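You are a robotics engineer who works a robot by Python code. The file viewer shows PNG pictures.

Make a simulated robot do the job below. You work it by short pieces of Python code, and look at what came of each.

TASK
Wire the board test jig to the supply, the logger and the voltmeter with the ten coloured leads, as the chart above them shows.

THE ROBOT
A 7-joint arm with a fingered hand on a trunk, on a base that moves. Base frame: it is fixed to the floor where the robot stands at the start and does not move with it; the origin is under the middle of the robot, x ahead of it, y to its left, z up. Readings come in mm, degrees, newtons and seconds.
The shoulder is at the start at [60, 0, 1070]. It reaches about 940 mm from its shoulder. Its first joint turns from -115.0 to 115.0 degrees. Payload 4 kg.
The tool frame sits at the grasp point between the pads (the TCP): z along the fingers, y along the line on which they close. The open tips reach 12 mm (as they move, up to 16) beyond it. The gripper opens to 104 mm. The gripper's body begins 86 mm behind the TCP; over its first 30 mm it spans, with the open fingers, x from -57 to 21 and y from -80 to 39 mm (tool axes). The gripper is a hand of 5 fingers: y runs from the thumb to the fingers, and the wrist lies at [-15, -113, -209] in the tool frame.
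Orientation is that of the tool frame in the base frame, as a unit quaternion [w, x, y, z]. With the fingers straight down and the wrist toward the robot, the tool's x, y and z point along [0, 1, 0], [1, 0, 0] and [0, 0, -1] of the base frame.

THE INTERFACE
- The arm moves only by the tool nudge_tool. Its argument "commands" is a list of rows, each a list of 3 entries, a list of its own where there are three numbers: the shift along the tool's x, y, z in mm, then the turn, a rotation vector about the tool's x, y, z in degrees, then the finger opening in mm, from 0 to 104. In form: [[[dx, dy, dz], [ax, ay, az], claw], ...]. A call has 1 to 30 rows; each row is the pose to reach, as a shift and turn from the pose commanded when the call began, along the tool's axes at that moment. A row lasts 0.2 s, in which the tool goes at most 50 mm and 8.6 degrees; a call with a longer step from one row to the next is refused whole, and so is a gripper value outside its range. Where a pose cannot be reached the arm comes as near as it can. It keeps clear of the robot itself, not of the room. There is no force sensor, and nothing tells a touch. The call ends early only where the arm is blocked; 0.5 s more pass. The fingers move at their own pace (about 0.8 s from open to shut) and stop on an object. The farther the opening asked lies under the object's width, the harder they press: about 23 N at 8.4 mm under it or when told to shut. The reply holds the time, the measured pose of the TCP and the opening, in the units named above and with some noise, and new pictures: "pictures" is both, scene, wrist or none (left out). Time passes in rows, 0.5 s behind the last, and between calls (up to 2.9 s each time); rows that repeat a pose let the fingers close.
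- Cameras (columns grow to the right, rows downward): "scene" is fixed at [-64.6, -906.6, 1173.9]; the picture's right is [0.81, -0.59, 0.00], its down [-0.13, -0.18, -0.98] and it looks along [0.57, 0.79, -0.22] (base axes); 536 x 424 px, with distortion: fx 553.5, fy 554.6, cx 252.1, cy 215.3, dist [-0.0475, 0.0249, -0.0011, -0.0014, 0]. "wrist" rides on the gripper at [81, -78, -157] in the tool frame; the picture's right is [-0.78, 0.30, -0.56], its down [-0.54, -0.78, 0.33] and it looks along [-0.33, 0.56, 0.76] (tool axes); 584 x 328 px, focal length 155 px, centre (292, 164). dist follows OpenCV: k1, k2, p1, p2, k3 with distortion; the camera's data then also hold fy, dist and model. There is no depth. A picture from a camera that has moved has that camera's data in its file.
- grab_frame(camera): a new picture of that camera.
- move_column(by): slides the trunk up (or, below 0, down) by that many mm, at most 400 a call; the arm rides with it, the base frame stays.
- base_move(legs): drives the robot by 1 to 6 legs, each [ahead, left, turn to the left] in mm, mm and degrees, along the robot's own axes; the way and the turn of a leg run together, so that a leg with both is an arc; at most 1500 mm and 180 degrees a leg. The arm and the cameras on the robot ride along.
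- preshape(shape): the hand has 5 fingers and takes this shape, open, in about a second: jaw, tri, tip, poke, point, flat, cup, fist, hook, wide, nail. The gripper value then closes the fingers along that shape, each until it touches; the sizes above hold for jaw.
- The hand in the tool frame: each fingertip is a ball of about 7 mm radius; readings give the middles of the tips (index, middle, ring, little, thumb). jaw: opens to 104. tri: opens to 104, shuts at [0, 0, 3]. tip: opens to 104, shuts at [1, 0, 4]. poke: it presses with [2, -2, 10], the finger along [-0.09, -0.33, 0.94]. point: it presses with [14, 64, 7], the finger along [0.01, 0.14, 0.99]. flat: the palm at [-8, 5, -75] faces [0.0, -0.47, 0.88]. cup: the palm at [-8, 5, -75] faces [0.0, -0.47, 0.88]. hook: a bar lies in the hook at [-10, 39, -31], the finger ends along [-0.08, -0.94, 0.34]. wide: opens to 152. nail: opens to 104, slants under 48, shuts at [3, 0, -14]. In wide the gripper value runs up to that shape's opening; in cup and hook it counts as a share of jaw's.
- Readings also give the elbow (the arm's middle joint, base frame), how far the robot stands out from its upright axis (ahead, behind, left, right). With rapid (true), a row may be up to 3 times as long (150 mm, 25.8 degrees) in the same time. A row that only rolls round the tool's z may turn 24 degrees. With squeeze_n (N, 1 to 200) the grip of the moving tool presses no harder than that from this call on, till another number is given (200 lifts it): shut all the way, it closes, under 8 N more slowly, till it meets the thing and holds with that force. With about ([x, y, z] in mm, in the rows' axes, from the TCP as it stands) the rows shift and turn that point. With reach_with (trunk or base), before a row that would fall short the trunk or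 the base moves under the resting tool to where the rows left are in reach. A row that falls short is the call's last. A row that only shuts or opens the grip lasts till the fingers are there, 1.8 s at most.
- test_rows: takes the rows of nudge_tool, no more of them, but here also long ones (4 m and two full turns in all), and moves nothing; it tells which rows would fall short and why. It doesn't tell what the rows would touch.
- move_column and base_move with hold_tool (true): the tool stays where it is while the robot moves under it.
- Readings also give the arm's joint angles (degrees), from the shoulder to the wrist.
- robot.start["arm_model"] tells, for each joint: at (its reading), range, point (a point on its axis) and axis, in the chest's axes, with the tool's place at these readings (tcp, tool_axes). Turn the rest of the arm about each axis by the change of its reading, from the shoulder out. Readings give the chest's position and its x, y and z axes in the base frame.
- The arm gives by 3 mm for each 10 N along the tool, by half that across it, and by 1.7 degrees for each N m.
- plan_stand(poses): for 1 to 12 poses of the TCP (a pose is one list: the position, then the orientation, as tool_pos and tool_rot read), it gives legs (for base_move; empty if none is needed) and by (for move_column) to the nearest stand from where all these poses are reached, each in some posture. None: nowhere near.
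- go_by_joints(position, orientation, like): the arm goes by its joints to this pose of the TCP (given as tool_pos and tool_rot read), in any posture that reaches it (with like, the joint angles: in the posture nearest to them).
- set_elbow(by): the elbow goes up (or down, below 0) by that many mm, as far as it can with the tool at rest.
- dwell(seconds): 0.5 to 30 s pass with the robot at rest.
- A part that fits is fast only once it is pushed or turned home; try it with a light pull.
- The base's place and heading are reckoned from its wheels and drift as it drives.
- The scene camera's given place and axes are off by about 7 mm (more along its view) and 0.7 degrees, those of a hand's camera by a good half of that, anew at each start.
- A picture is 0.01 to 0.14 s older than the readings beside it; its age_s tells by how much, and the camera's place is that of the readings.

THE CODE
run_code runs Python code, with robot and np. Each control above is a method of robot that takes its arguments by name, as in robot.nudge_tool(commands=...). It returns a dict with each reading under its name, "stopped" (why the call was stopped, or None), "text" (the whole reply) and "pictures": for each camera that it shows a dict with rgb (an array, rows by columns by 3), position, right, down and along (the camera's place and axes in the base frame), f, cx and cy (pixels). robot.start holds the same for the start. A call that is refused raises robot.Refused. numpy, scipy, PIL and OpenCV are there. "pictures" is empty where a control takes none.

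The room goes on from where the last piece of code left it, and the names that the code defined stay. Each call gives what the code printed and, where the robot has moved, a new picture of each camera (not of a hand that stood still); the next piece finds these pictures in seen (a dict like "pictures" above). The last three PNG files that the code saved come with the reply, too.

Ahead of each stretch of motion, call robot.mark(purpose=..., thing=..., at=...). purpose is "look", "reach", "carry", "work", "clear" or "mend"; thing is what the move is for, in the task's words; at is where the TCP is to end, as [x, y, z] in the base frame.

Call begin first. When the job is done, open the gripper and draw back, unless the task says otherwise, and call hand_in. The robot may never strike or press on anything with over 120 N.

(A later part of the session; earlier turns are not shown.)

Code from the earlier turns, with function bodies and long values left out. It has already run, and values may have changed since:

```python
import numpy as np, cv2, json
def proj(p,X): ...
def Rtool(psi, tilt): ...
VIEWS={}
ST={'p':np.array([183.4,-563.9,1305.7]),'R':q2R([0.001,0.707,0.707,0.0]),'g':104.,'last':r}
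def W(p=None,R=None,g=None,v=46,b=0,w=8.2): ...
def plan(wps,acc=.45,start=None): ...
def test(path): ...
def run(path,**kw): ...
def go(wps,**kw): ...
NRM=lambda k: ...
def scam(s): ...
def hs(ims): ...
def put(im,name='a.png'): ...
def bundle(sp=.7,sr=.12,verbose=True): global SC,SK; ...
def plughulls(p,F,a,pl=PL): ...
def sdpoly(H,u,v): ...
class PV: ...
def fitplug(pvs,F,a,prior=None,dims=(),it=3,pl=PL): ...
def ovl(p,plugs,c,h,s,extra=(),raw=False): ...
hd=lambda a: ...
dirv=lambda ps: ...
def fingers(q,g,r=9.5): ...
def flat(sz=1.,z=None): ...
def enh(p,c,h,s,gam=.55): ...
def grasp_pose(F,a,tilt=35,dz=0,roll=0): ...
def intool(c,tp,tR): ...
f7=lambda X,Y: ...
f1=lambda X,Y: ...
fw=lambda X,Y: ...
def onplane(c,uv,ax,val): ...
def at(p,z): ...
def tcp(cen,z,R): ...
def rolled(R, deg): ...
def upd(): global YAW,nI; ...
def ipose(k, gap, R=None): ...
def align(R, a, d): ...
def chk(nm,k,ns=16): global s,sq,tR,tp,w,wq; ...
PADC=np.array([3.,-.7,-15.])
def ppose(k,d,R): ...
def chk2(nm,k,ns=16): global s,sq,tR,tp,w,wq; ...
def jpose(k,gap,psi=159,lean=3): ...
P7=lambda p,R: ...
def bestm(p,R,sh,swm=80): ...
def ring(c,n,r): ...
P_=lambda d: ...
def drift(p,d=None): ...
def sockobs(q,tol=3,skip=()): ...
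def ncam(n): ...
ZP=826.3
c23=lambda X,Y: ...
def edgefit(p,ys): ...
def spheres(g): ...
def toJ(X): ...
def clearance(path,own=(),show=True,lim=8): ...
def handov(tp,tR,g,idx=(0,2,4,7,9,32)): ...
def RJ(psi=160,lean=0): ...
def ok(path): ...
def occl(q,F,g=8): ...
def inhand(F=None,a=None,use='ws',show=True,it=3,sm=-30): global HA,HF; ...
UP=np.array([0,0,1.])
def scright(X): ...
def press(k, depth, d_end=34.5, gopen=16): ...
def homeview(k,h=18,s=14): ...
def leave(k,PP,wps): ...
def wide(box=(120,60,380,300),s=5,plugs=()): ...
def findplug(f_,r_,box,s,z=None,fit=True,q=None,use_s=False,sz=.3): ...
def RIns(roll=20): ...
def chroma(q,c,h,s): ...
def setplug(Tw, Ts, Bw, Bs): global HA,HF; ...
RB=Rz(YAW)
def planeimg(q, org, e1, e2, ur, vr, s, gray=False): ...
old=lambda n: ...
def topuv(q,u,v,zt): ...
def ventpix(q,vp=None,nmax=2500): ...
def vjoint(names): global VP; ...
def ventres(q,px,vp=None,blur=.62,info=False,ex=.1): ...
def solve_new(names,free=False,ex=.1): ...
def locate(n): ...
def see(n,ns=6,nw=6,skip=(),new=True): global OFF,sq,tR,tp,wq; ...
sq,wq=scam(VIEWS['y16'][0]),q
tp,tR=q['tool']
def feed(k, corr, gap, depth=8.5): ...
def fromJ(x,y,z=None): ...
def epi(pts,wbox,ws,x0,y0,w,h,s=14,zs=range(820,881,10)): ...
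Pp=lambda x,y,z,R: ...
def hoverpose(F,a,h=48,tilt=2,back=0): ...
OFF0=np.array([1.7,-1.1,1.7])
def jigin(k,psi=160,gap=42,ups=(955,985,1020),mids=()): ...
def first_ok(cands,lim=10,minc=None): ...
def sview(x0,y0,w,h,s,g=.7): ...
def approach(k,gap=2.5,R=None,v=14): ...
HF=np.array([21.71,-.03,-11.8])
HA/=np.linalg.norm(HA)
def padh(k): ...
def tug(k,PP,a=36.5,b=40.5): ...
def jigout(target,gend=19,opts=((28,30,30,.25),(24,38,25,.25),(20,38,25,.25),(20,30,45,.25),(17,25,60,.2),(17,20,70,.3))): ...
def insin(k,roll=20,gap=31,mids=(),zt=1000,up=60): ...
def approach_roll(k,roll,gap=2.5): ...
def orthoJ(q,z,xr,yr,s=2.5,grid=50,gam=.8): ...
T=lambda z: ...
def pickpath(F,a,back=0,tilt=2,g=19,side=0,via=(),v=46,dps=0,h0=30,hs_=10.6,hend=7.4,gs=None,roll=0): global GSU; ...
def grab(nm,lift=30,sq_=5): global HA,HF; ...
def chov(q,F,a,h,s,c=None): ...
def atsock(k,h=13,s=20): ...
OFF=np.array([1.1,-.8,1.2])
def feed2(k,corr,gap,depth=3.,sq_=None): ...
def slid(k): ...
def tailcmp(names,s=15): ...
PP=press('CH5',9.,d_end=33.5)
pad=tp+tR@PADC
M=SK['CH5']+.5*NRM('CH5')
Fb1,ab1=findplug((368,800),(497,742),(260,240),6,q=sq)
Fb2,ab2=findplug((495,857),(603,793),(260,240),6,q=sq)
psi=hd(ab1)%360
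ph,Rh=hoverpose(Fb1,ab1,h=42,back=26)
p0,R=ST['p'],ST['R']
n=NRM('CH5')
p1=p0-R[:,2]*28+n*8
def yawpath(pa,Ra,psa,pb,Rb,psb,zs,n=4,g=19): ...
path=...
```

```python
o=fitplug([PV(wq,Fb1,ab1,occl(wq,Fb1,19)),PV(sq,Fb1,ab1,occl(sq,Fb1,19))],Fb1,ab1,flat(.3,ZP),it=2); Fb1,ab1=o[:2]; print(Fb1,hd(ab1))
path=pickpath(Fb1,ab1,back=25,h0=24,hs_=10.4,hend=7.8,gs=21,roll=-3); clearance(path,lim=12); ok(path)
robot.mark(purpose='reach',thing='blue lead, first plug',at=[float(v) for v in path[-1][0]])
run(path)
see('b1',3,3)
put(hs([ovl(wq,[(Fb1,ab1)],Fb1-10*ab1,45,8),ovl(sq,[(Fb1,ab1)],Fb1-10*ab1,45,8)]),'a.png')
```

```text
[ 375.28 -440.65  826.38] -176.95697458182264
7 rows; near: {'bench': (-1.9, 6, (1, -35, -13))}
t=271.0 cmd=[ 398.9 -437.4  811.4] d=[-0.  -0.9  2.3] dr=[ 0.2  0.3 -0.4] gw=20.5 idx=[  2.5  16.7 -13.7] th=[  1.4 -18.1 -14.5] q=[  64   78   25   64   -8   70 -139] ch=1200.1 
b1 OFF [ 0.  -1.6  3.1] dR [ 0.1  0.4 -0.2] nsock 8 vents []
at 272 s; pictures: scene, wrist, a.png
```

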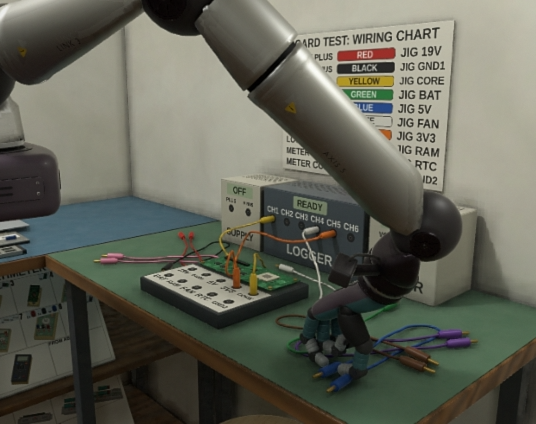

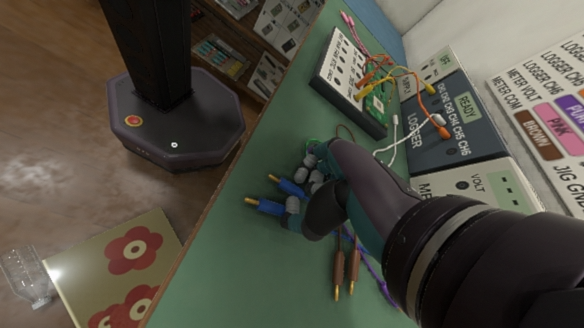

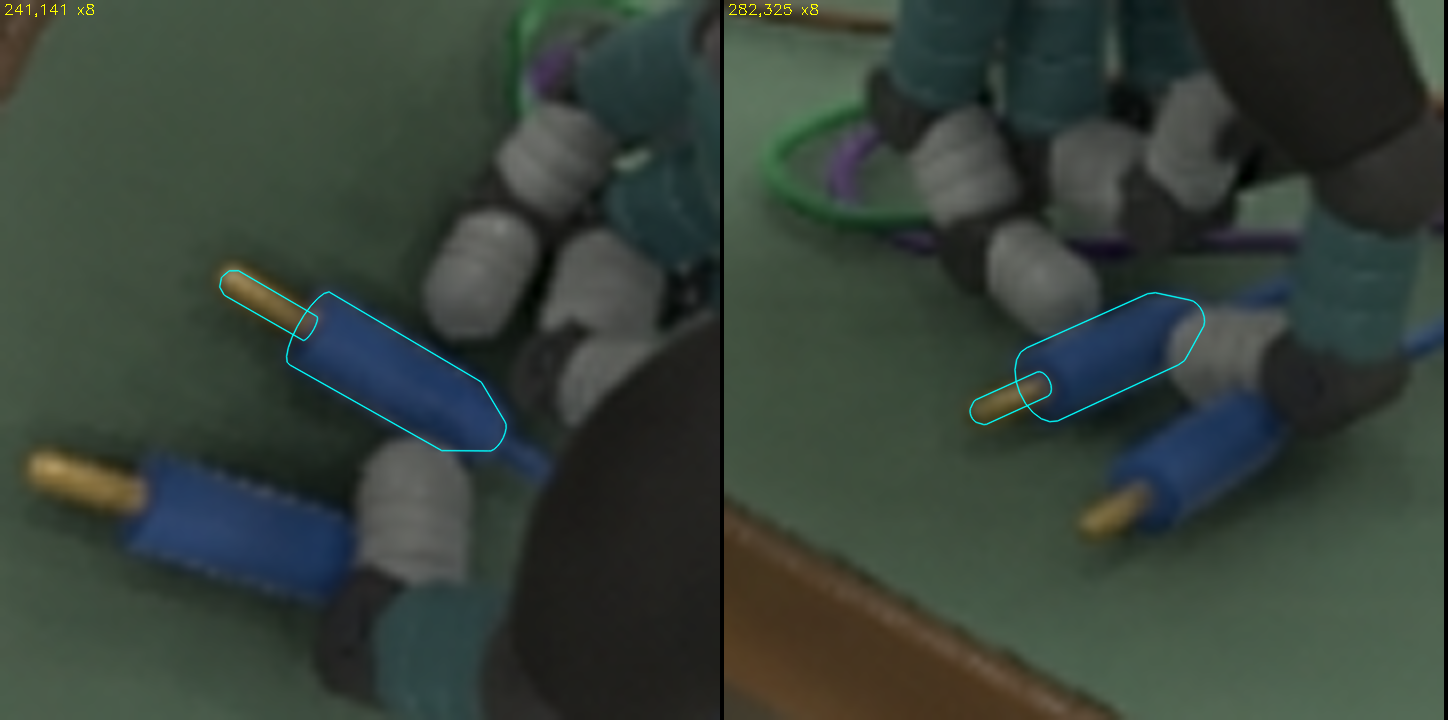

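```python
robot.mark(purpose='carry',thing='blue plug to logger CH3',at=[float(v) for v in SK['CH3']+NRM('CH3')*25])
grab('b2')
F,a=inhand(); print('at pads',HF+HA*(3-HF[0])/HA[0])
```

```text
t=273.2 cmd=[ 398.9 -437.4  811.4] d=[-0.4 -0.7  2.2] dr=[ 0.1  0.4 -0.2] gw=7.0 idx=[  4.4  10.4 -12.7] th=[  2.4 -13.3 -14.6] q=[  64   78   25   64   -8   70 -139] ch=1200.0 
t=274.5 cmd=[ 398.9 -437.4  841.4] d=[-0.2 -1.6  1.2] dr=[ 0.1  0.5 -0.5] gw=5.6 idx=[  3.1  10.1 -12.3] th=[  2.4 -13.3 -14.6] q=[  64   74   26   66   -7   72 -138] ch=1200.0 
b2 OFF [ 0.2 -1.4  1.5] dR [ 0.2  0.4 -0.2] nsock 9 vents []
HF [ 25.07  -2.14 -10.13] HA [ 0.99 -0.05  0.09] tip [39.99 -2.94 -8.77] sd [0.28 0.32 0.43 0.43 0.53] [7.0, 7.8]
at pads [  3.    -0.95 -12.14]
at 275 s; pictures: scene, wrist, a.png
```

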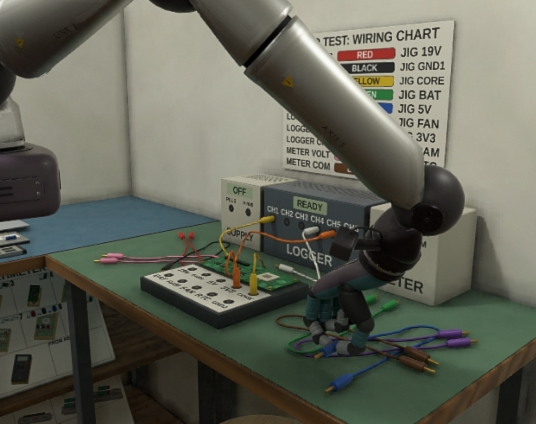

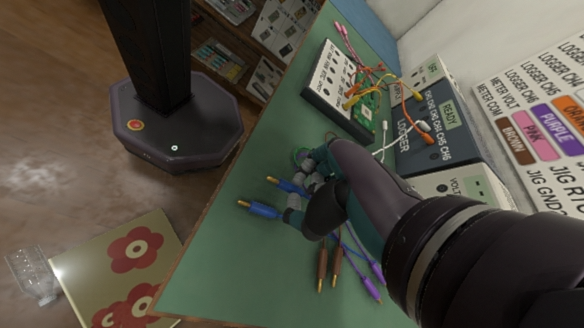

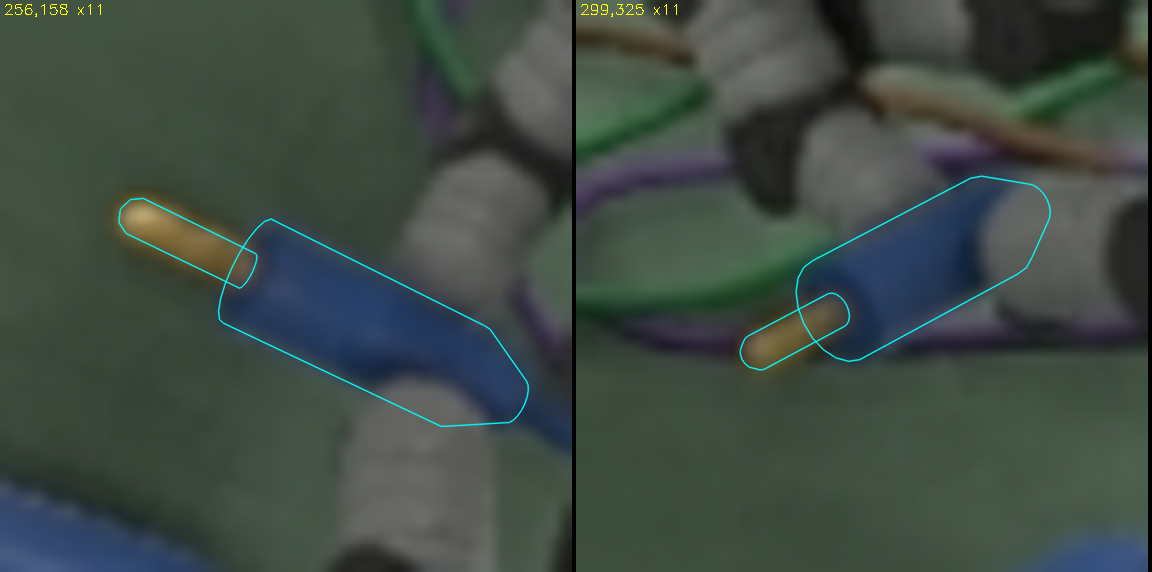

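```python
def Rg(psi,tilt,roll): return rolled(Rtool(psi,tilt),roll)
def liftpath(keys,v=30,b=70):
    w=[W(Pp(x,y,z,Rg(*o)),Rg(*o),0,v=v,b=b) for (x,y,z),o in keys]; w[-1]['b']=0; return w
Ri=align(RIns(20),HA,-NRM('CH3')); pi=ipose('CH3',31,Ri)-OFF0
down=[W(Pp(20,-260,1200,Rg(45,25,25)),Rg(45,25,25),0,v=30,b=80),W(pi+UP*60+NRM('CH3')*20,Ri,0,v=30,b=30),W(pi,Ri,0,v=14)]
C={}
C['a']=liftpath([((-20,-320,1010),(150,20,10)),((60,-335,1170),(105,35,35)),((75,-335,1335),(70,40,45))])
C['b']=liftpath([((-20,-320,1010),(140,15,15)),((60,-335,1170),(80,30,30)),((75,-335,1335),(30,55,20))])
for k_,w in C.items():
    path=plan(w); t1=test(path); t2=test(plan(w+down)); print(k_,len(path),t1[:200],'|',t2[:200])
```

```text
a 21 every row is in reach
fingertips at the last pose, as now bent (base frame): [[546.0, -454.0, 1339.0], [502.0, -461.0, 1346.0], [491.0, -472.0, 1339.0], [482.0, -482.0, 1334.0], [532.0, -440.0, 1327.0 | every row is in reach
fingertips at the last pose, as now bent (base frame): [[581.0, -95.0, 909.0], [563.0, -70.0, 941.0], [547.0, -67.0, 946.0], [534.0, -65.0, 950.0], [579.0, -73.0, 903.0]]
b 23 every row is in reach
fingertips at the last pose, as now bent (base frame): [[543.0, -458.0, 1335.0], [500.0, -451.0, 1345.0], [485.0, -454.0, 1335.0], [474.0, -457.0, 1329.0], [536.0, -436.0, 1331.0 | every row is in reach
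fingertips at the last pose, as now bent (base frame): [[581.0, -95.0, 909.0], [563.0, -70.0, 941.0], [547.0, -67.0, 946.0], [534.0, -65.0, 950.0], [579.0, -73.0, 903.0]]
at 275 s; pictures: scene, wrist
```

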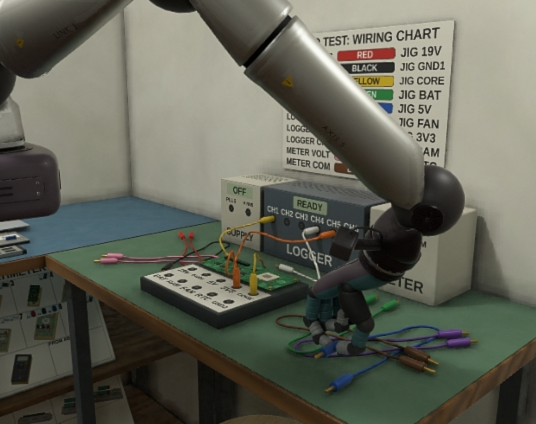

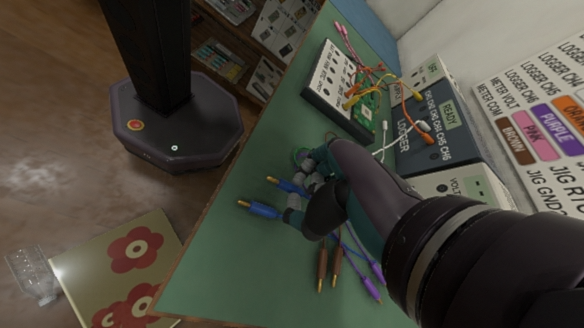

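```python
path=plan(liftpath([((-15,-320,1010),(140,15,15)),((70,-335,1170),(80,32,28)),((85,-335,1345),(30,55,20))],v=26)); clearance(path,lim=15)
run(path,squeeze_n=9)
see('b3',2,3)
put(sview(240,0,296,424,3),'a.png'); F=tp+tR@HF; a=tR@HA; put(ovl(wq,[(F,a)],F-8*a,26,11),'b.png')
```

```text
24 rows; near: {}
t=279.9 cmd=[ 557.9 -445.1 1333.1] d=[ 2.1 -2.6  2.4] dr=[ 0.3  0.5 -0.2] gw=6.7 idx=[  5.2   8.8 -15. ] th=[  2.4 -13.3 -14.6] q=[ 76  13  39 101 139   3 -89] ch=1202.2 
b3 OFF [ 2.8 -2.2  2.2] dR [0.2 0.4 0. ] nsock 0 vents [(2, 800, -92, 7.7)]
at 282 s; pictures: scene, wrist, a.png, b.png
```

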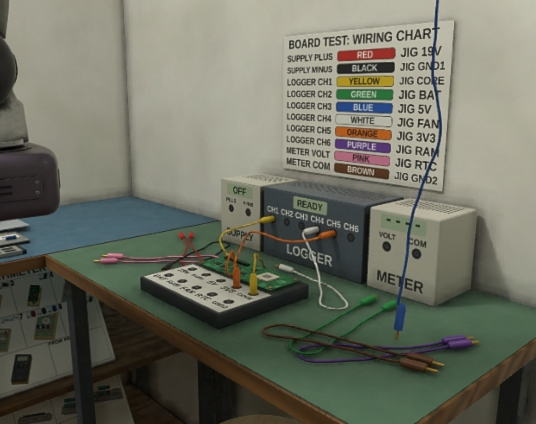

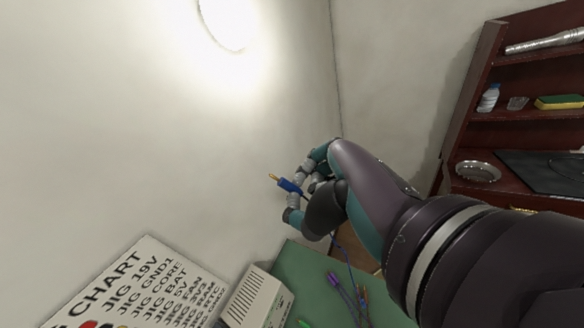

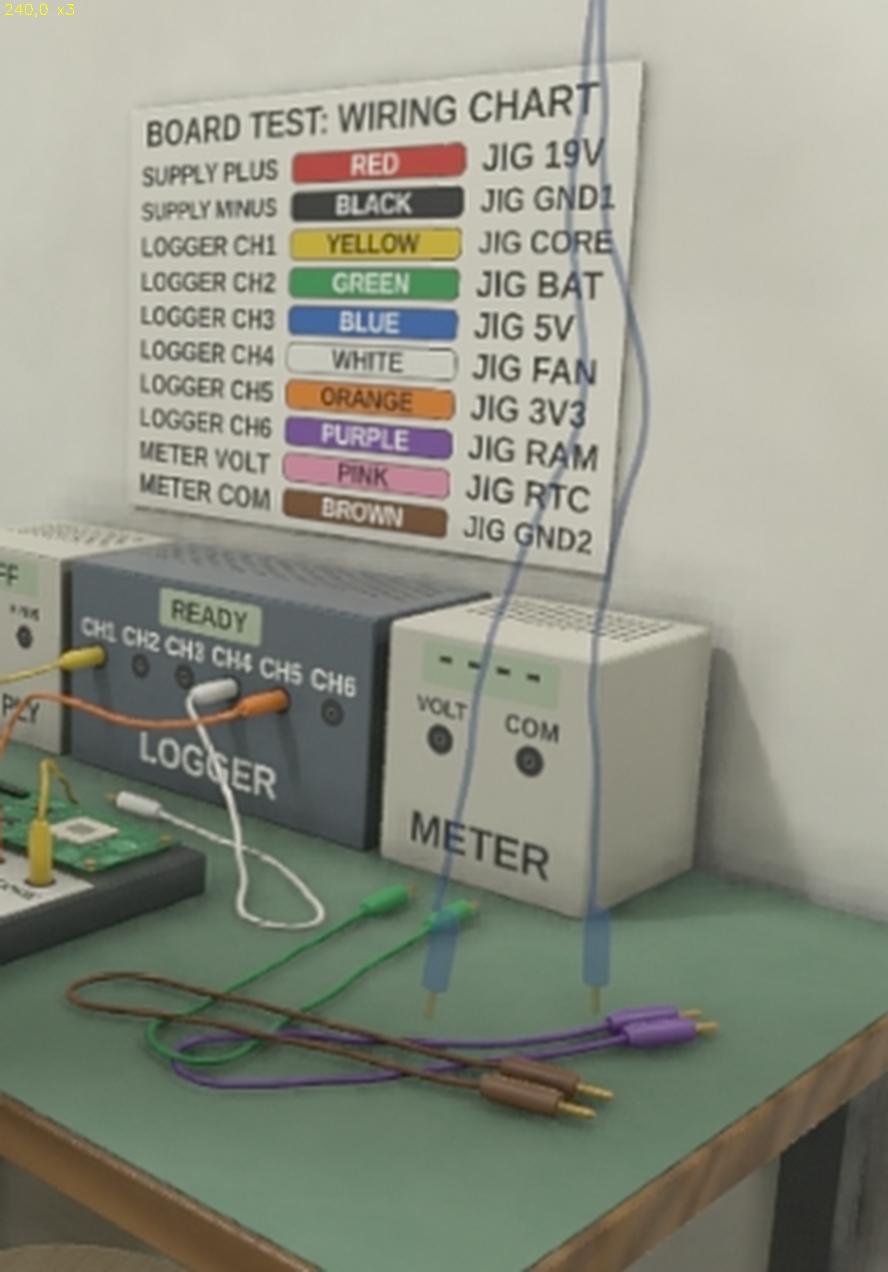

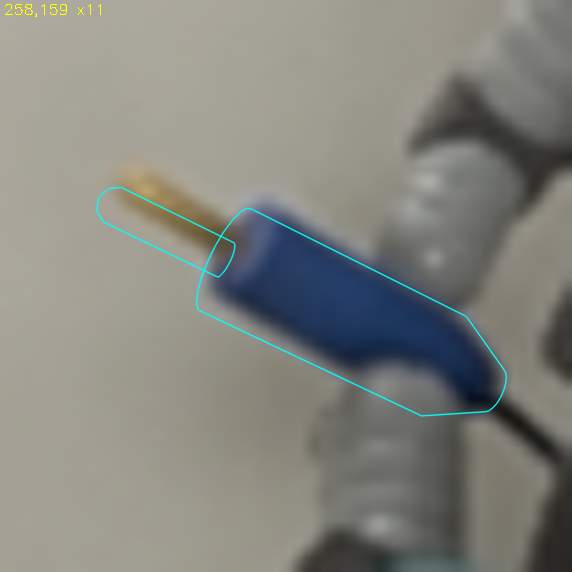

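```python
Ri=align(RIns(20),HA,-NRM('CH3')); pi=ipose('CH3',34,Ri)-OFF0
w=liftpath([((-30,-345,1335),(30,52,20)),((-18,-325,1285),(28,48,20)),((55,-170,1140),(18,28,20))],v=24,b=25); w[-1]['b']=80; w[-1]['v']=32; w[1]['v']=18
path=plan(w+[W(pi+UP*60+NRM('CH3')*14+dirv(YAW-90)*15,Ri,0,v=32,b=30),W(pi,Ri,0,v=14)])
ok(path); clearance(path,lim=15)
run(path)
see('b4',4,5)
F,a=inhand(show=False); print('at pads',HF+HA*(3-HF[0])/HA[0])
put(hs([chroma(sq,F,14,20),chov(sq,F,a,14,20),ovl(wq,[(F,a)],F,19,15)])); put(orthoJ(sq,823,(-150,250),(-470,20),2),'b.png')
```

```text
28 rows; near: {}
t=295.3 cmd=[574.6 -89.4 892. ] d=[ 2.1 -1.7  0.6] dr=[ 0.2  0.7 -0.2] gw=6.7 idx=[  3.9   8.2 -13.1] th=[  2.4 -13.3 -14.6] q=[-37  68 -24  83 141 -57 -38] ch=1202.0 
b4 OFF [ 2.2 -0.8  1.7] dR [ 0.2  0.5 -0. ] nsock 2 vents [(1, 800, -32, 2.2)]
HF [ 25.16  -1.08 -11.94] HA [ 1.   -0.03  0.01] tip [ 40.15  -1.58 -11.82] sd [0.38 0.93 0.88 0.69 0.65] [6.1, 3.6]
at pads [  3.    -0.33 -12.12]
at 295 s; pictures: scene, wrist, a.png, b.png
```

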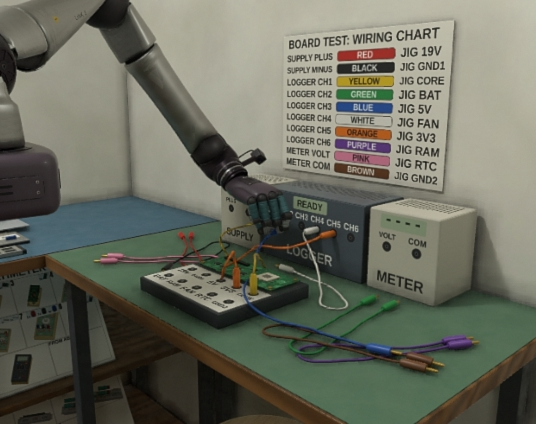

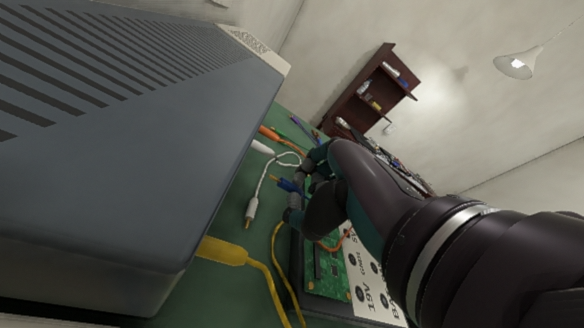

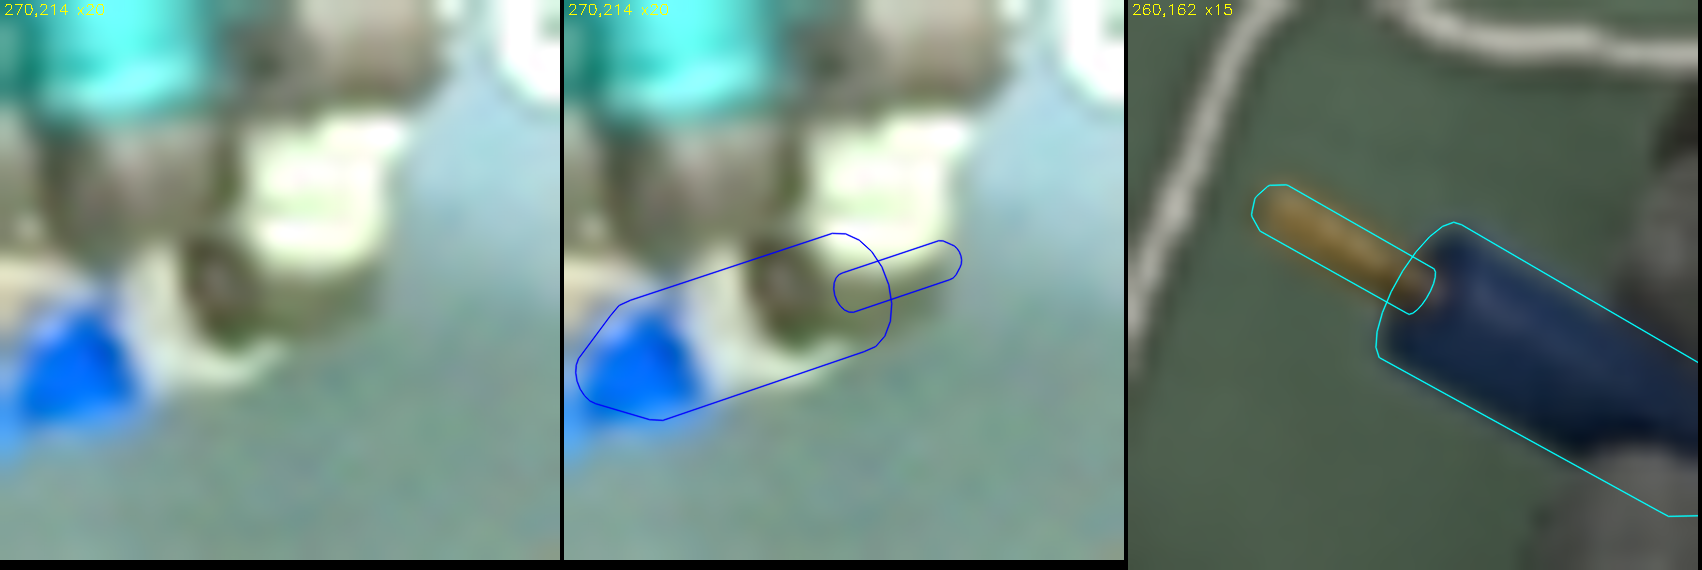

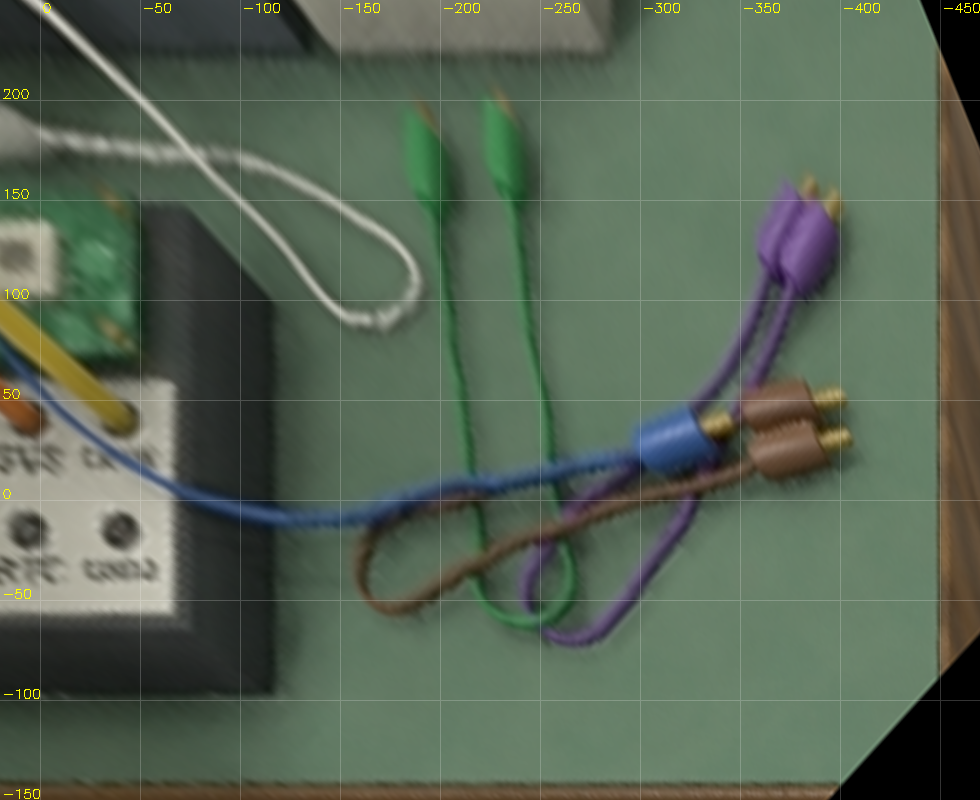

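```python
see('b4',8,6)
put(sview(200,200,170,130,8),'a.png'); put(wide((240,110,400,328),5),'b.png')
```

```text
b4 OFF [ 2.2 -0.8  1.7] dR [ 0.2  0.6 -0. ] nsock 2 vents [(1, 800, -33, 2.2)]
at 295 s; pictures: a.png, b.png
```

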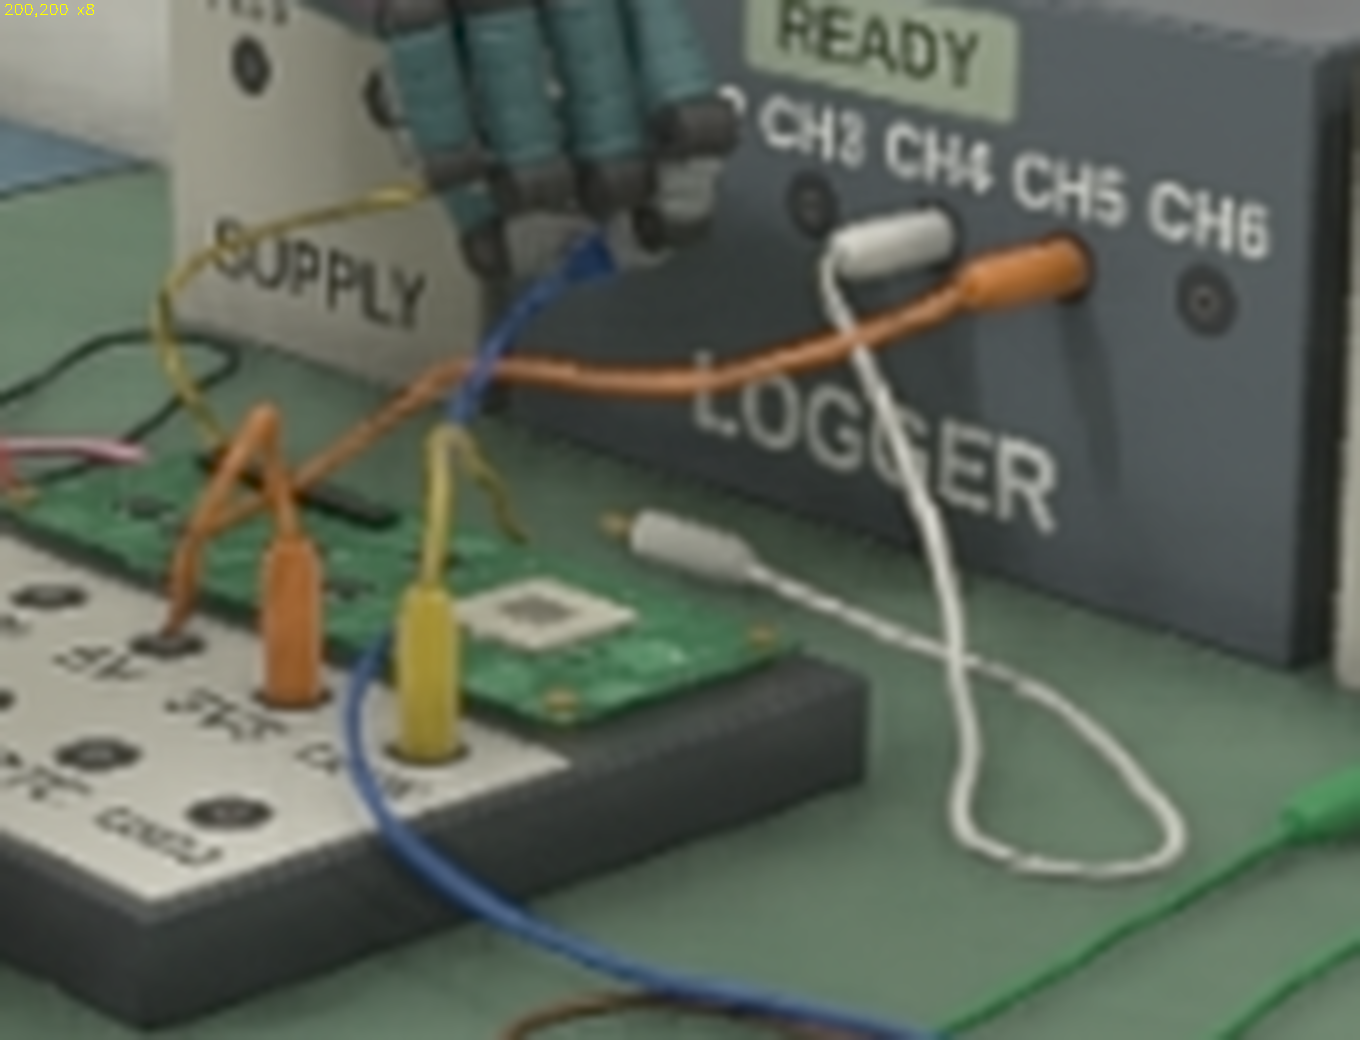

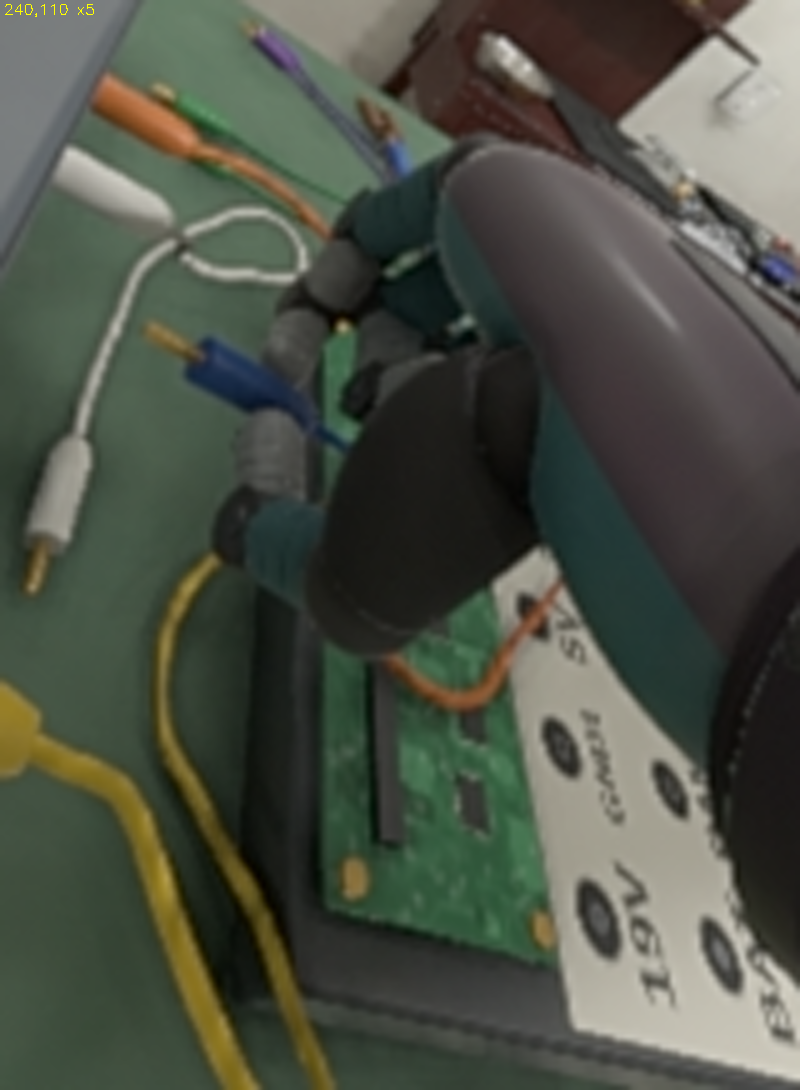

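```python
F,a=inhand(show=False); Tw=proj(wq,F+15.2*a)[0]; Bw=proj(wq,F-18*a)[0]
k='CH3'; R=align(RIns(27),HA,-NRM(k)); p=ipose(k,6,R)-OFF
path=plan([W(p+NRM(k)*10,R,0,v=12,b=4),W(p,R,0,v=6)]); w=clearance(path,lim=12); 
clearance([(ipose(k,-10,R)-OFF,R,16.),(ppose(k,33,R),R,0.)],lim=12)
run(path)
see('b5',14,5); atsock(k)
```

```text
HF [ 25.17  -1.11 -12.  ] HA [ 1.   -0.04  0.01] tip [ 40.16  -1.63 -11.91] sd [0.37 0.92 0.86 0.69 0.64] [6.2, 3.6]
5 rows; near: {}
2 rows; near: {'instr': (8.1, 0, (13, 24, -66))}
t=296.9 cmd=[601.1 -87.7 892.6] d=[ 1.  -2.1  0.6] dr=[ 0.1  0.3 -0.2] gw=6.7 idx=[  3.9   8.2 -13.1] th=[  2.4 -13.3 -14.6] q=[-36  75 -23  70 141 -69 -44] ch=1202.0 
b5 OFF [ 1.6 -0.7  1.3] dR [ 0.1  0.2 -0. ] nsock 2 vents [(1, 800, -32, 3.5)]
tip-mouth [-6.55  0.1  -0.48]
mouth px [325. 252.] tip px [279. 267.]
at 297 s; pictures: scene, wrist, a.png
```

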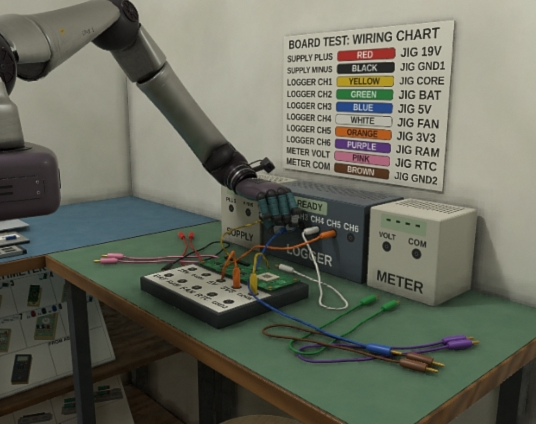

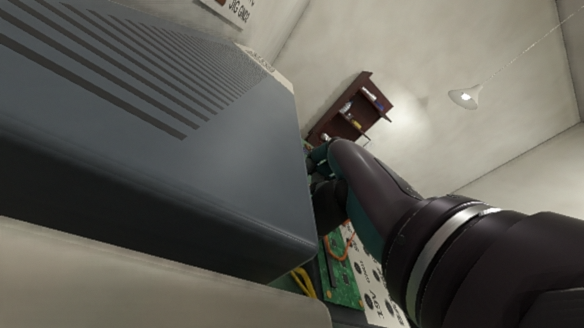

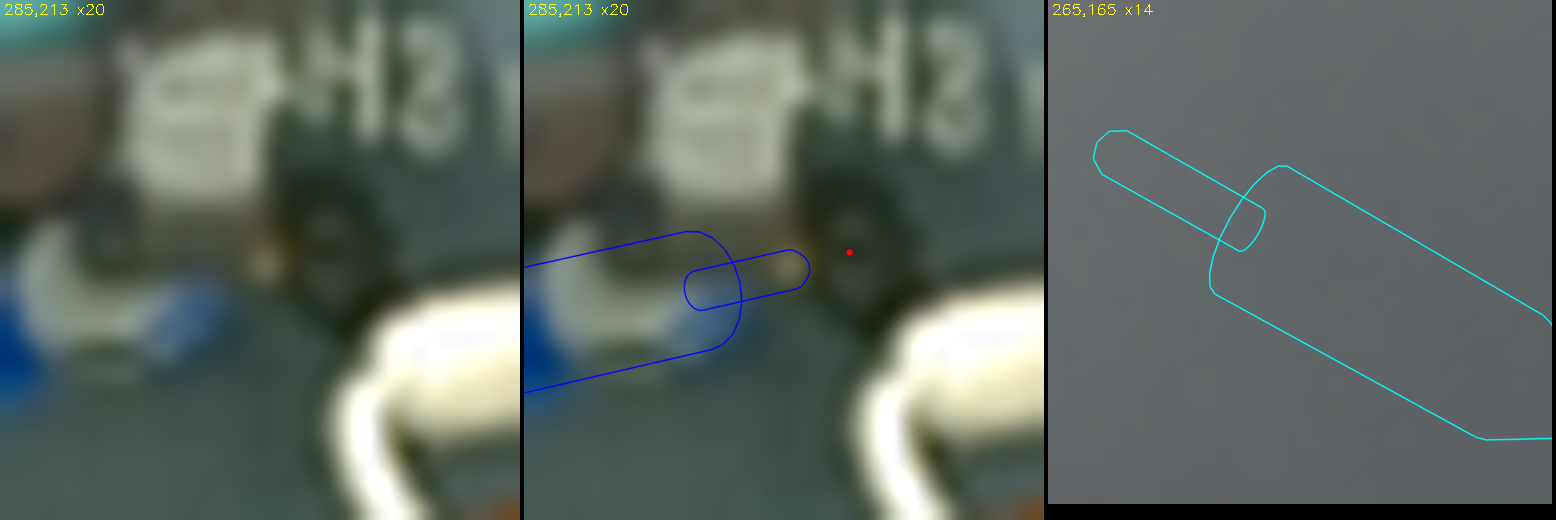

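```python
feed2('CH3',(0,.2,.75),6.55,4.3)
see('b6',12,3); atsock('CH3')
```

```text
t=298.2 cmd=[611.8 -86.4 893.3] d=[ 2.1 -2.5  0.8] dr=[ 0.1  0.3 -0.3] gw=6.3 idx=[  3.   10.  -13.3] th=[  1.8 -12.3 -15.9] q=[-34  76 -22  67 141 -70 -45] ch=1202.0 
b6 OFF [ 1.5 -0.7  0.8] dR [0.2 0.2 0. ] nsock 1 vents [(1, 800, -31, 4.1)]
tip-mouth [ 4.12  0.37 -0.24]
mouth px [325. 252.] tip px [351. 247.]
at 298 s; pictures: scene, wrist, a.png
```

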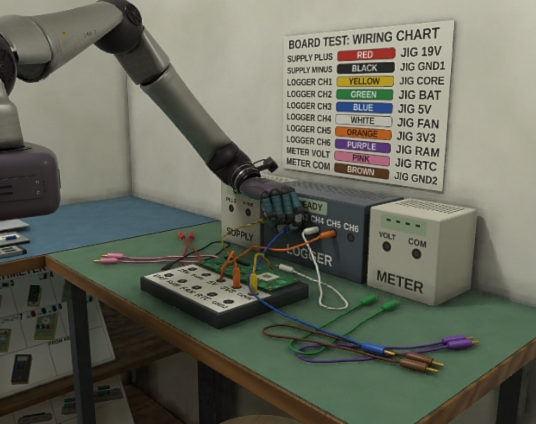

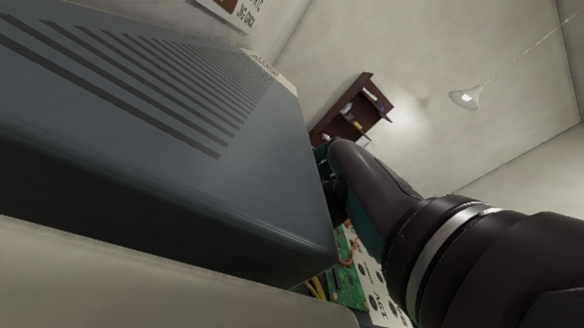

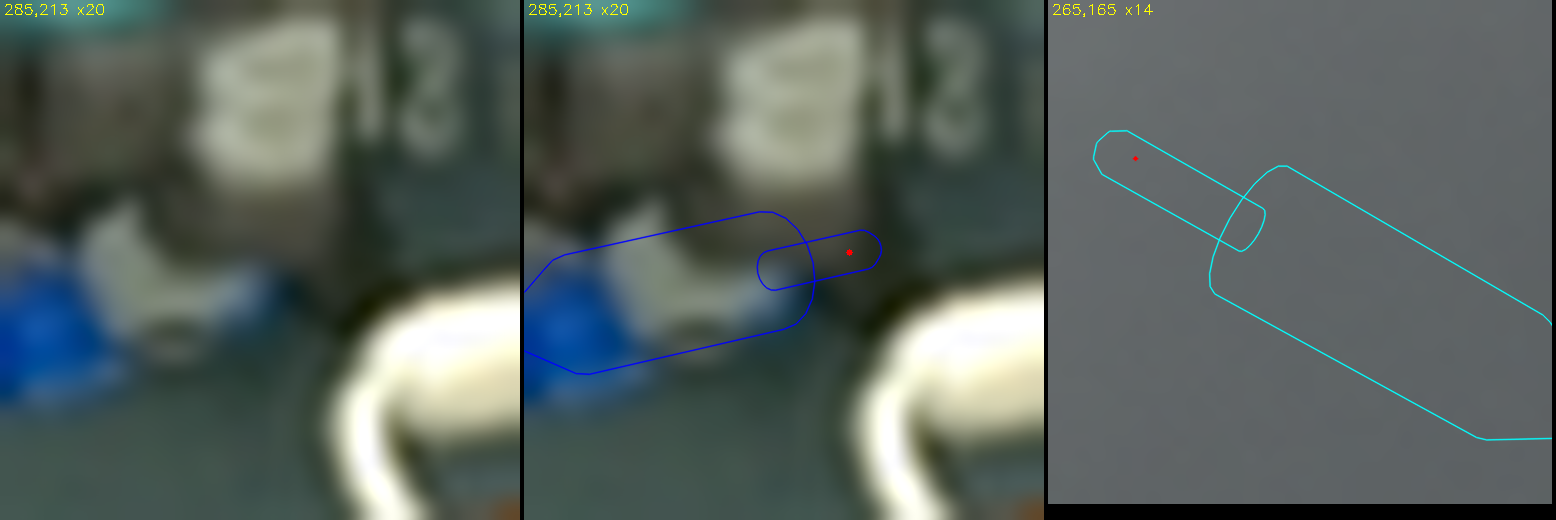

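```python
def scmp(names,h=16,s=20,back=17):
    ims=[]
    for n in names:
        s_=scam(VIEWS[n][0]); tp_,tR_=ncam(n)['tool']; F=tp_+tR_@HF; a=tR_@HA; c=proj(s_,F-back*a)[0]
        M=np.array([[1/s,0,c[0]-h-.5+.5/s],[0,1/s,c[1]-h*.7-.5+.5/s]]); I=cv2.warpAffine(s_['rgbf'].astype(np.float32),M,(2*h*s,int(1.4*h*s)),flags=cv2.INTER_LANCZOS4|cv2.WARP_INVERSE_MAP)
        m=I.mean(2,keepdims=True); im=(np.clip((m+(I-m)*1.8)/np.percentile(m,93),0,1)**.7*255).astype(np.uint8); raw=im.copy()
        for Hh in plughulls(s_,F,a): cv2.polylines(im,[((Hh-c+[h,h*.7])*s*16-8).astype(np.int32)],True,(255,0,0),1,cv2.LINE_AA,4)
        ims.append(np.vstack([raw,im]))
    return hs(ims)
put(scmp(['b5','b6']))
```

```text
at 298 s; pictures: a.png
```

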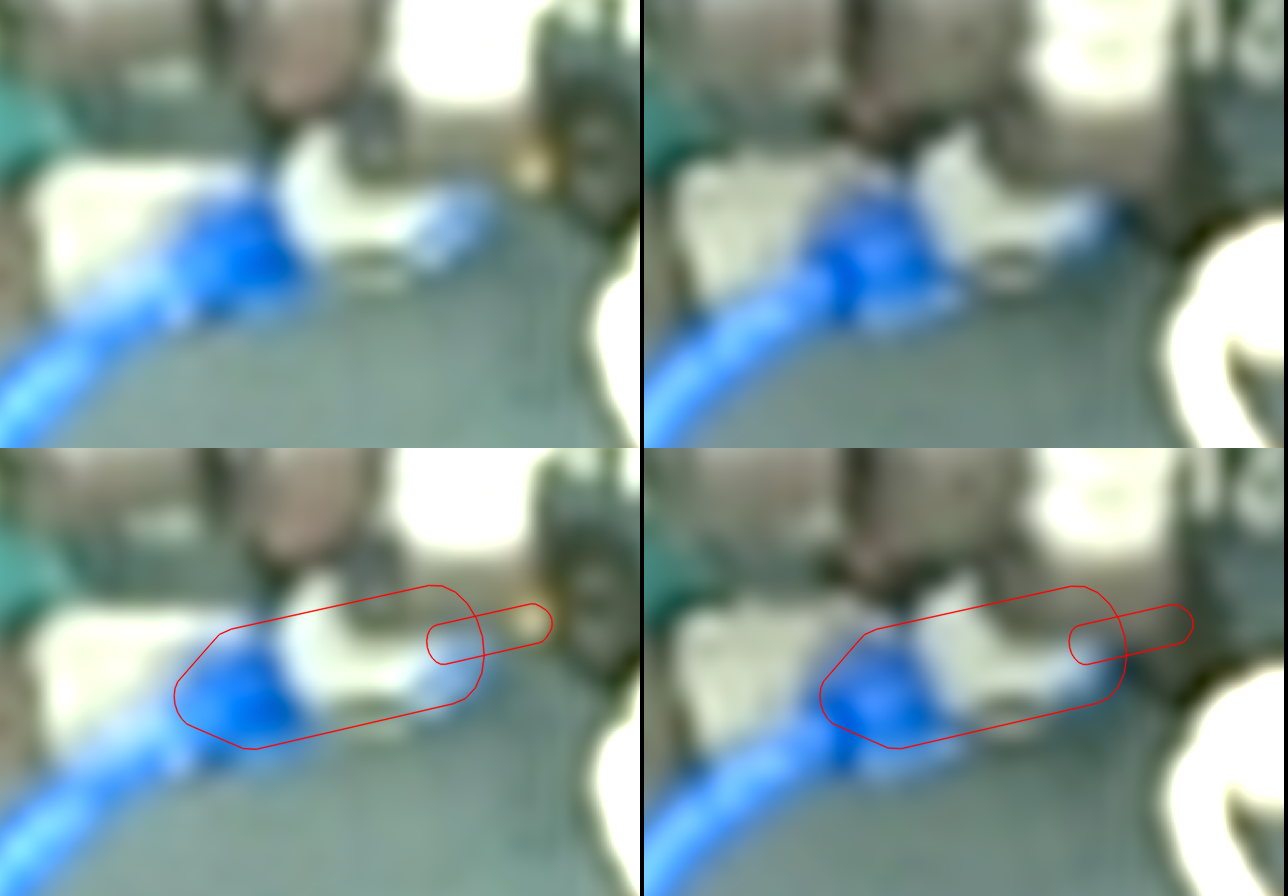

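```python
feed2('CH3',(0,0,0),0,2.6,sq_=11)
see('b7',12,3); print(RB.T@(tp+tR@(HF+15*HA)-SK['CH3']-.7*NRM('CH3')))
put(scmp(['b5','b6','b7'],h=14,s=18))
```

```text
t=299.0 cmd=[614.4 -86.2 893.3] d=[-0.8 -1.2  0.7] dr=[ 0.2  0.1 -0.4] gw=4.5 idx=[  4.    9.2 -12.8] th=[  2.1 -11.5 -16.1] q=[-34  76 -22  67 141 -70 -45] ch=1202.6 
b7 OFF [-0.3 -1.2  1.2] dR [ 0.1  0.2 -0.1] nsock 1 vents [(1, 800, -32, 4.3)]
[ 4.95 -0.04  0.16]
at 299 s; pictures: scene, wrist, a.png
```

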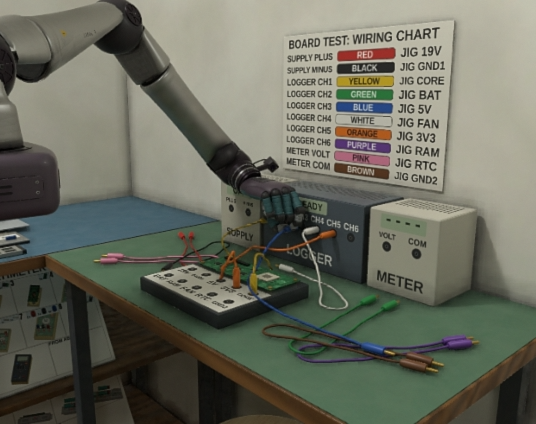

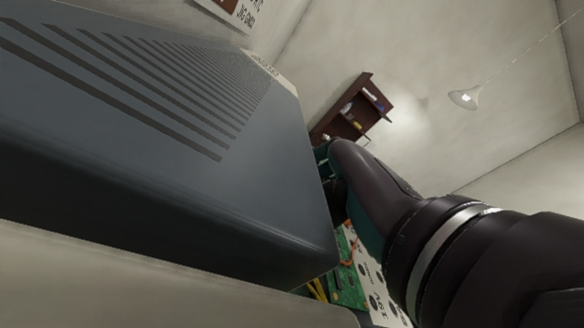

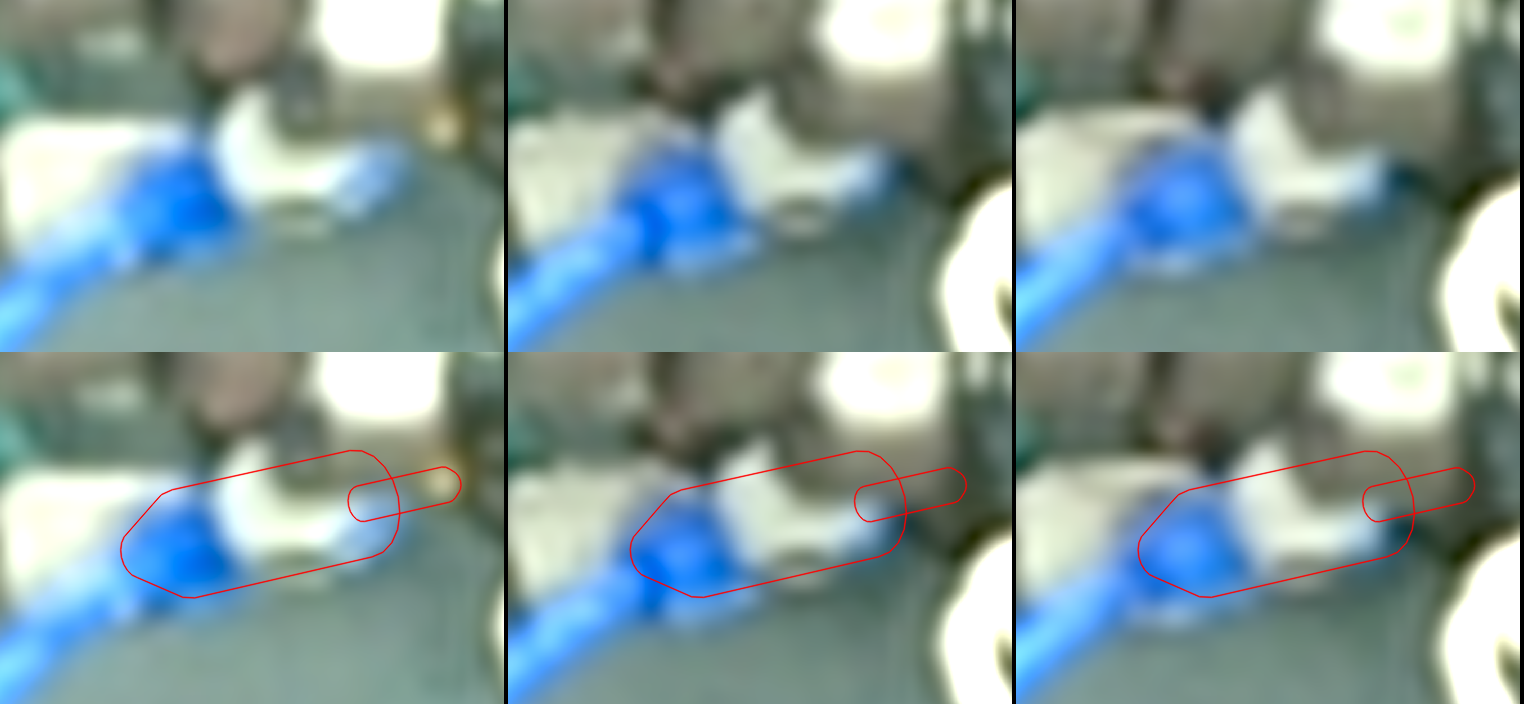

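```python
p=ST['p']; R=ST['R']; n=NRM('CH3')
robot.mark(purpose='mend',thing='blue plug, back off from CH3 to measure again',at=[float(v) for v in p+n*36])
go([W(p+n*36,R,0,v=14)],squeeze_n=9)
see('b8',14,8)
F=tp+tR@(HF-4*HA); a=tR@HA
put(hs([chroma(sq,F,14,20),chov(sq,F,a,14,20),ovl(wq,[(F,a)],F,19,15)]))
```

```text
t=300.3 cmd=[578.6 -89.8 893.3] d=[ 2.5 -2.3  2.2] dr=[ 0.1  0.2 -0.2] gw=5.7 idx=[  4.    9.2 -12.8] th=[  2.  -11.6 -16.6] q=[-38  73 -23  76 141 -67 -41] ch=1202.2 
b8 OFF [ 2.  -0.2  1.7] dR [ 0.1  0.1 -0. ] nsock 2 vents [(1, 800, -32, 2.3)]
at 300 s; pictures: scene, wrist, a.png
```

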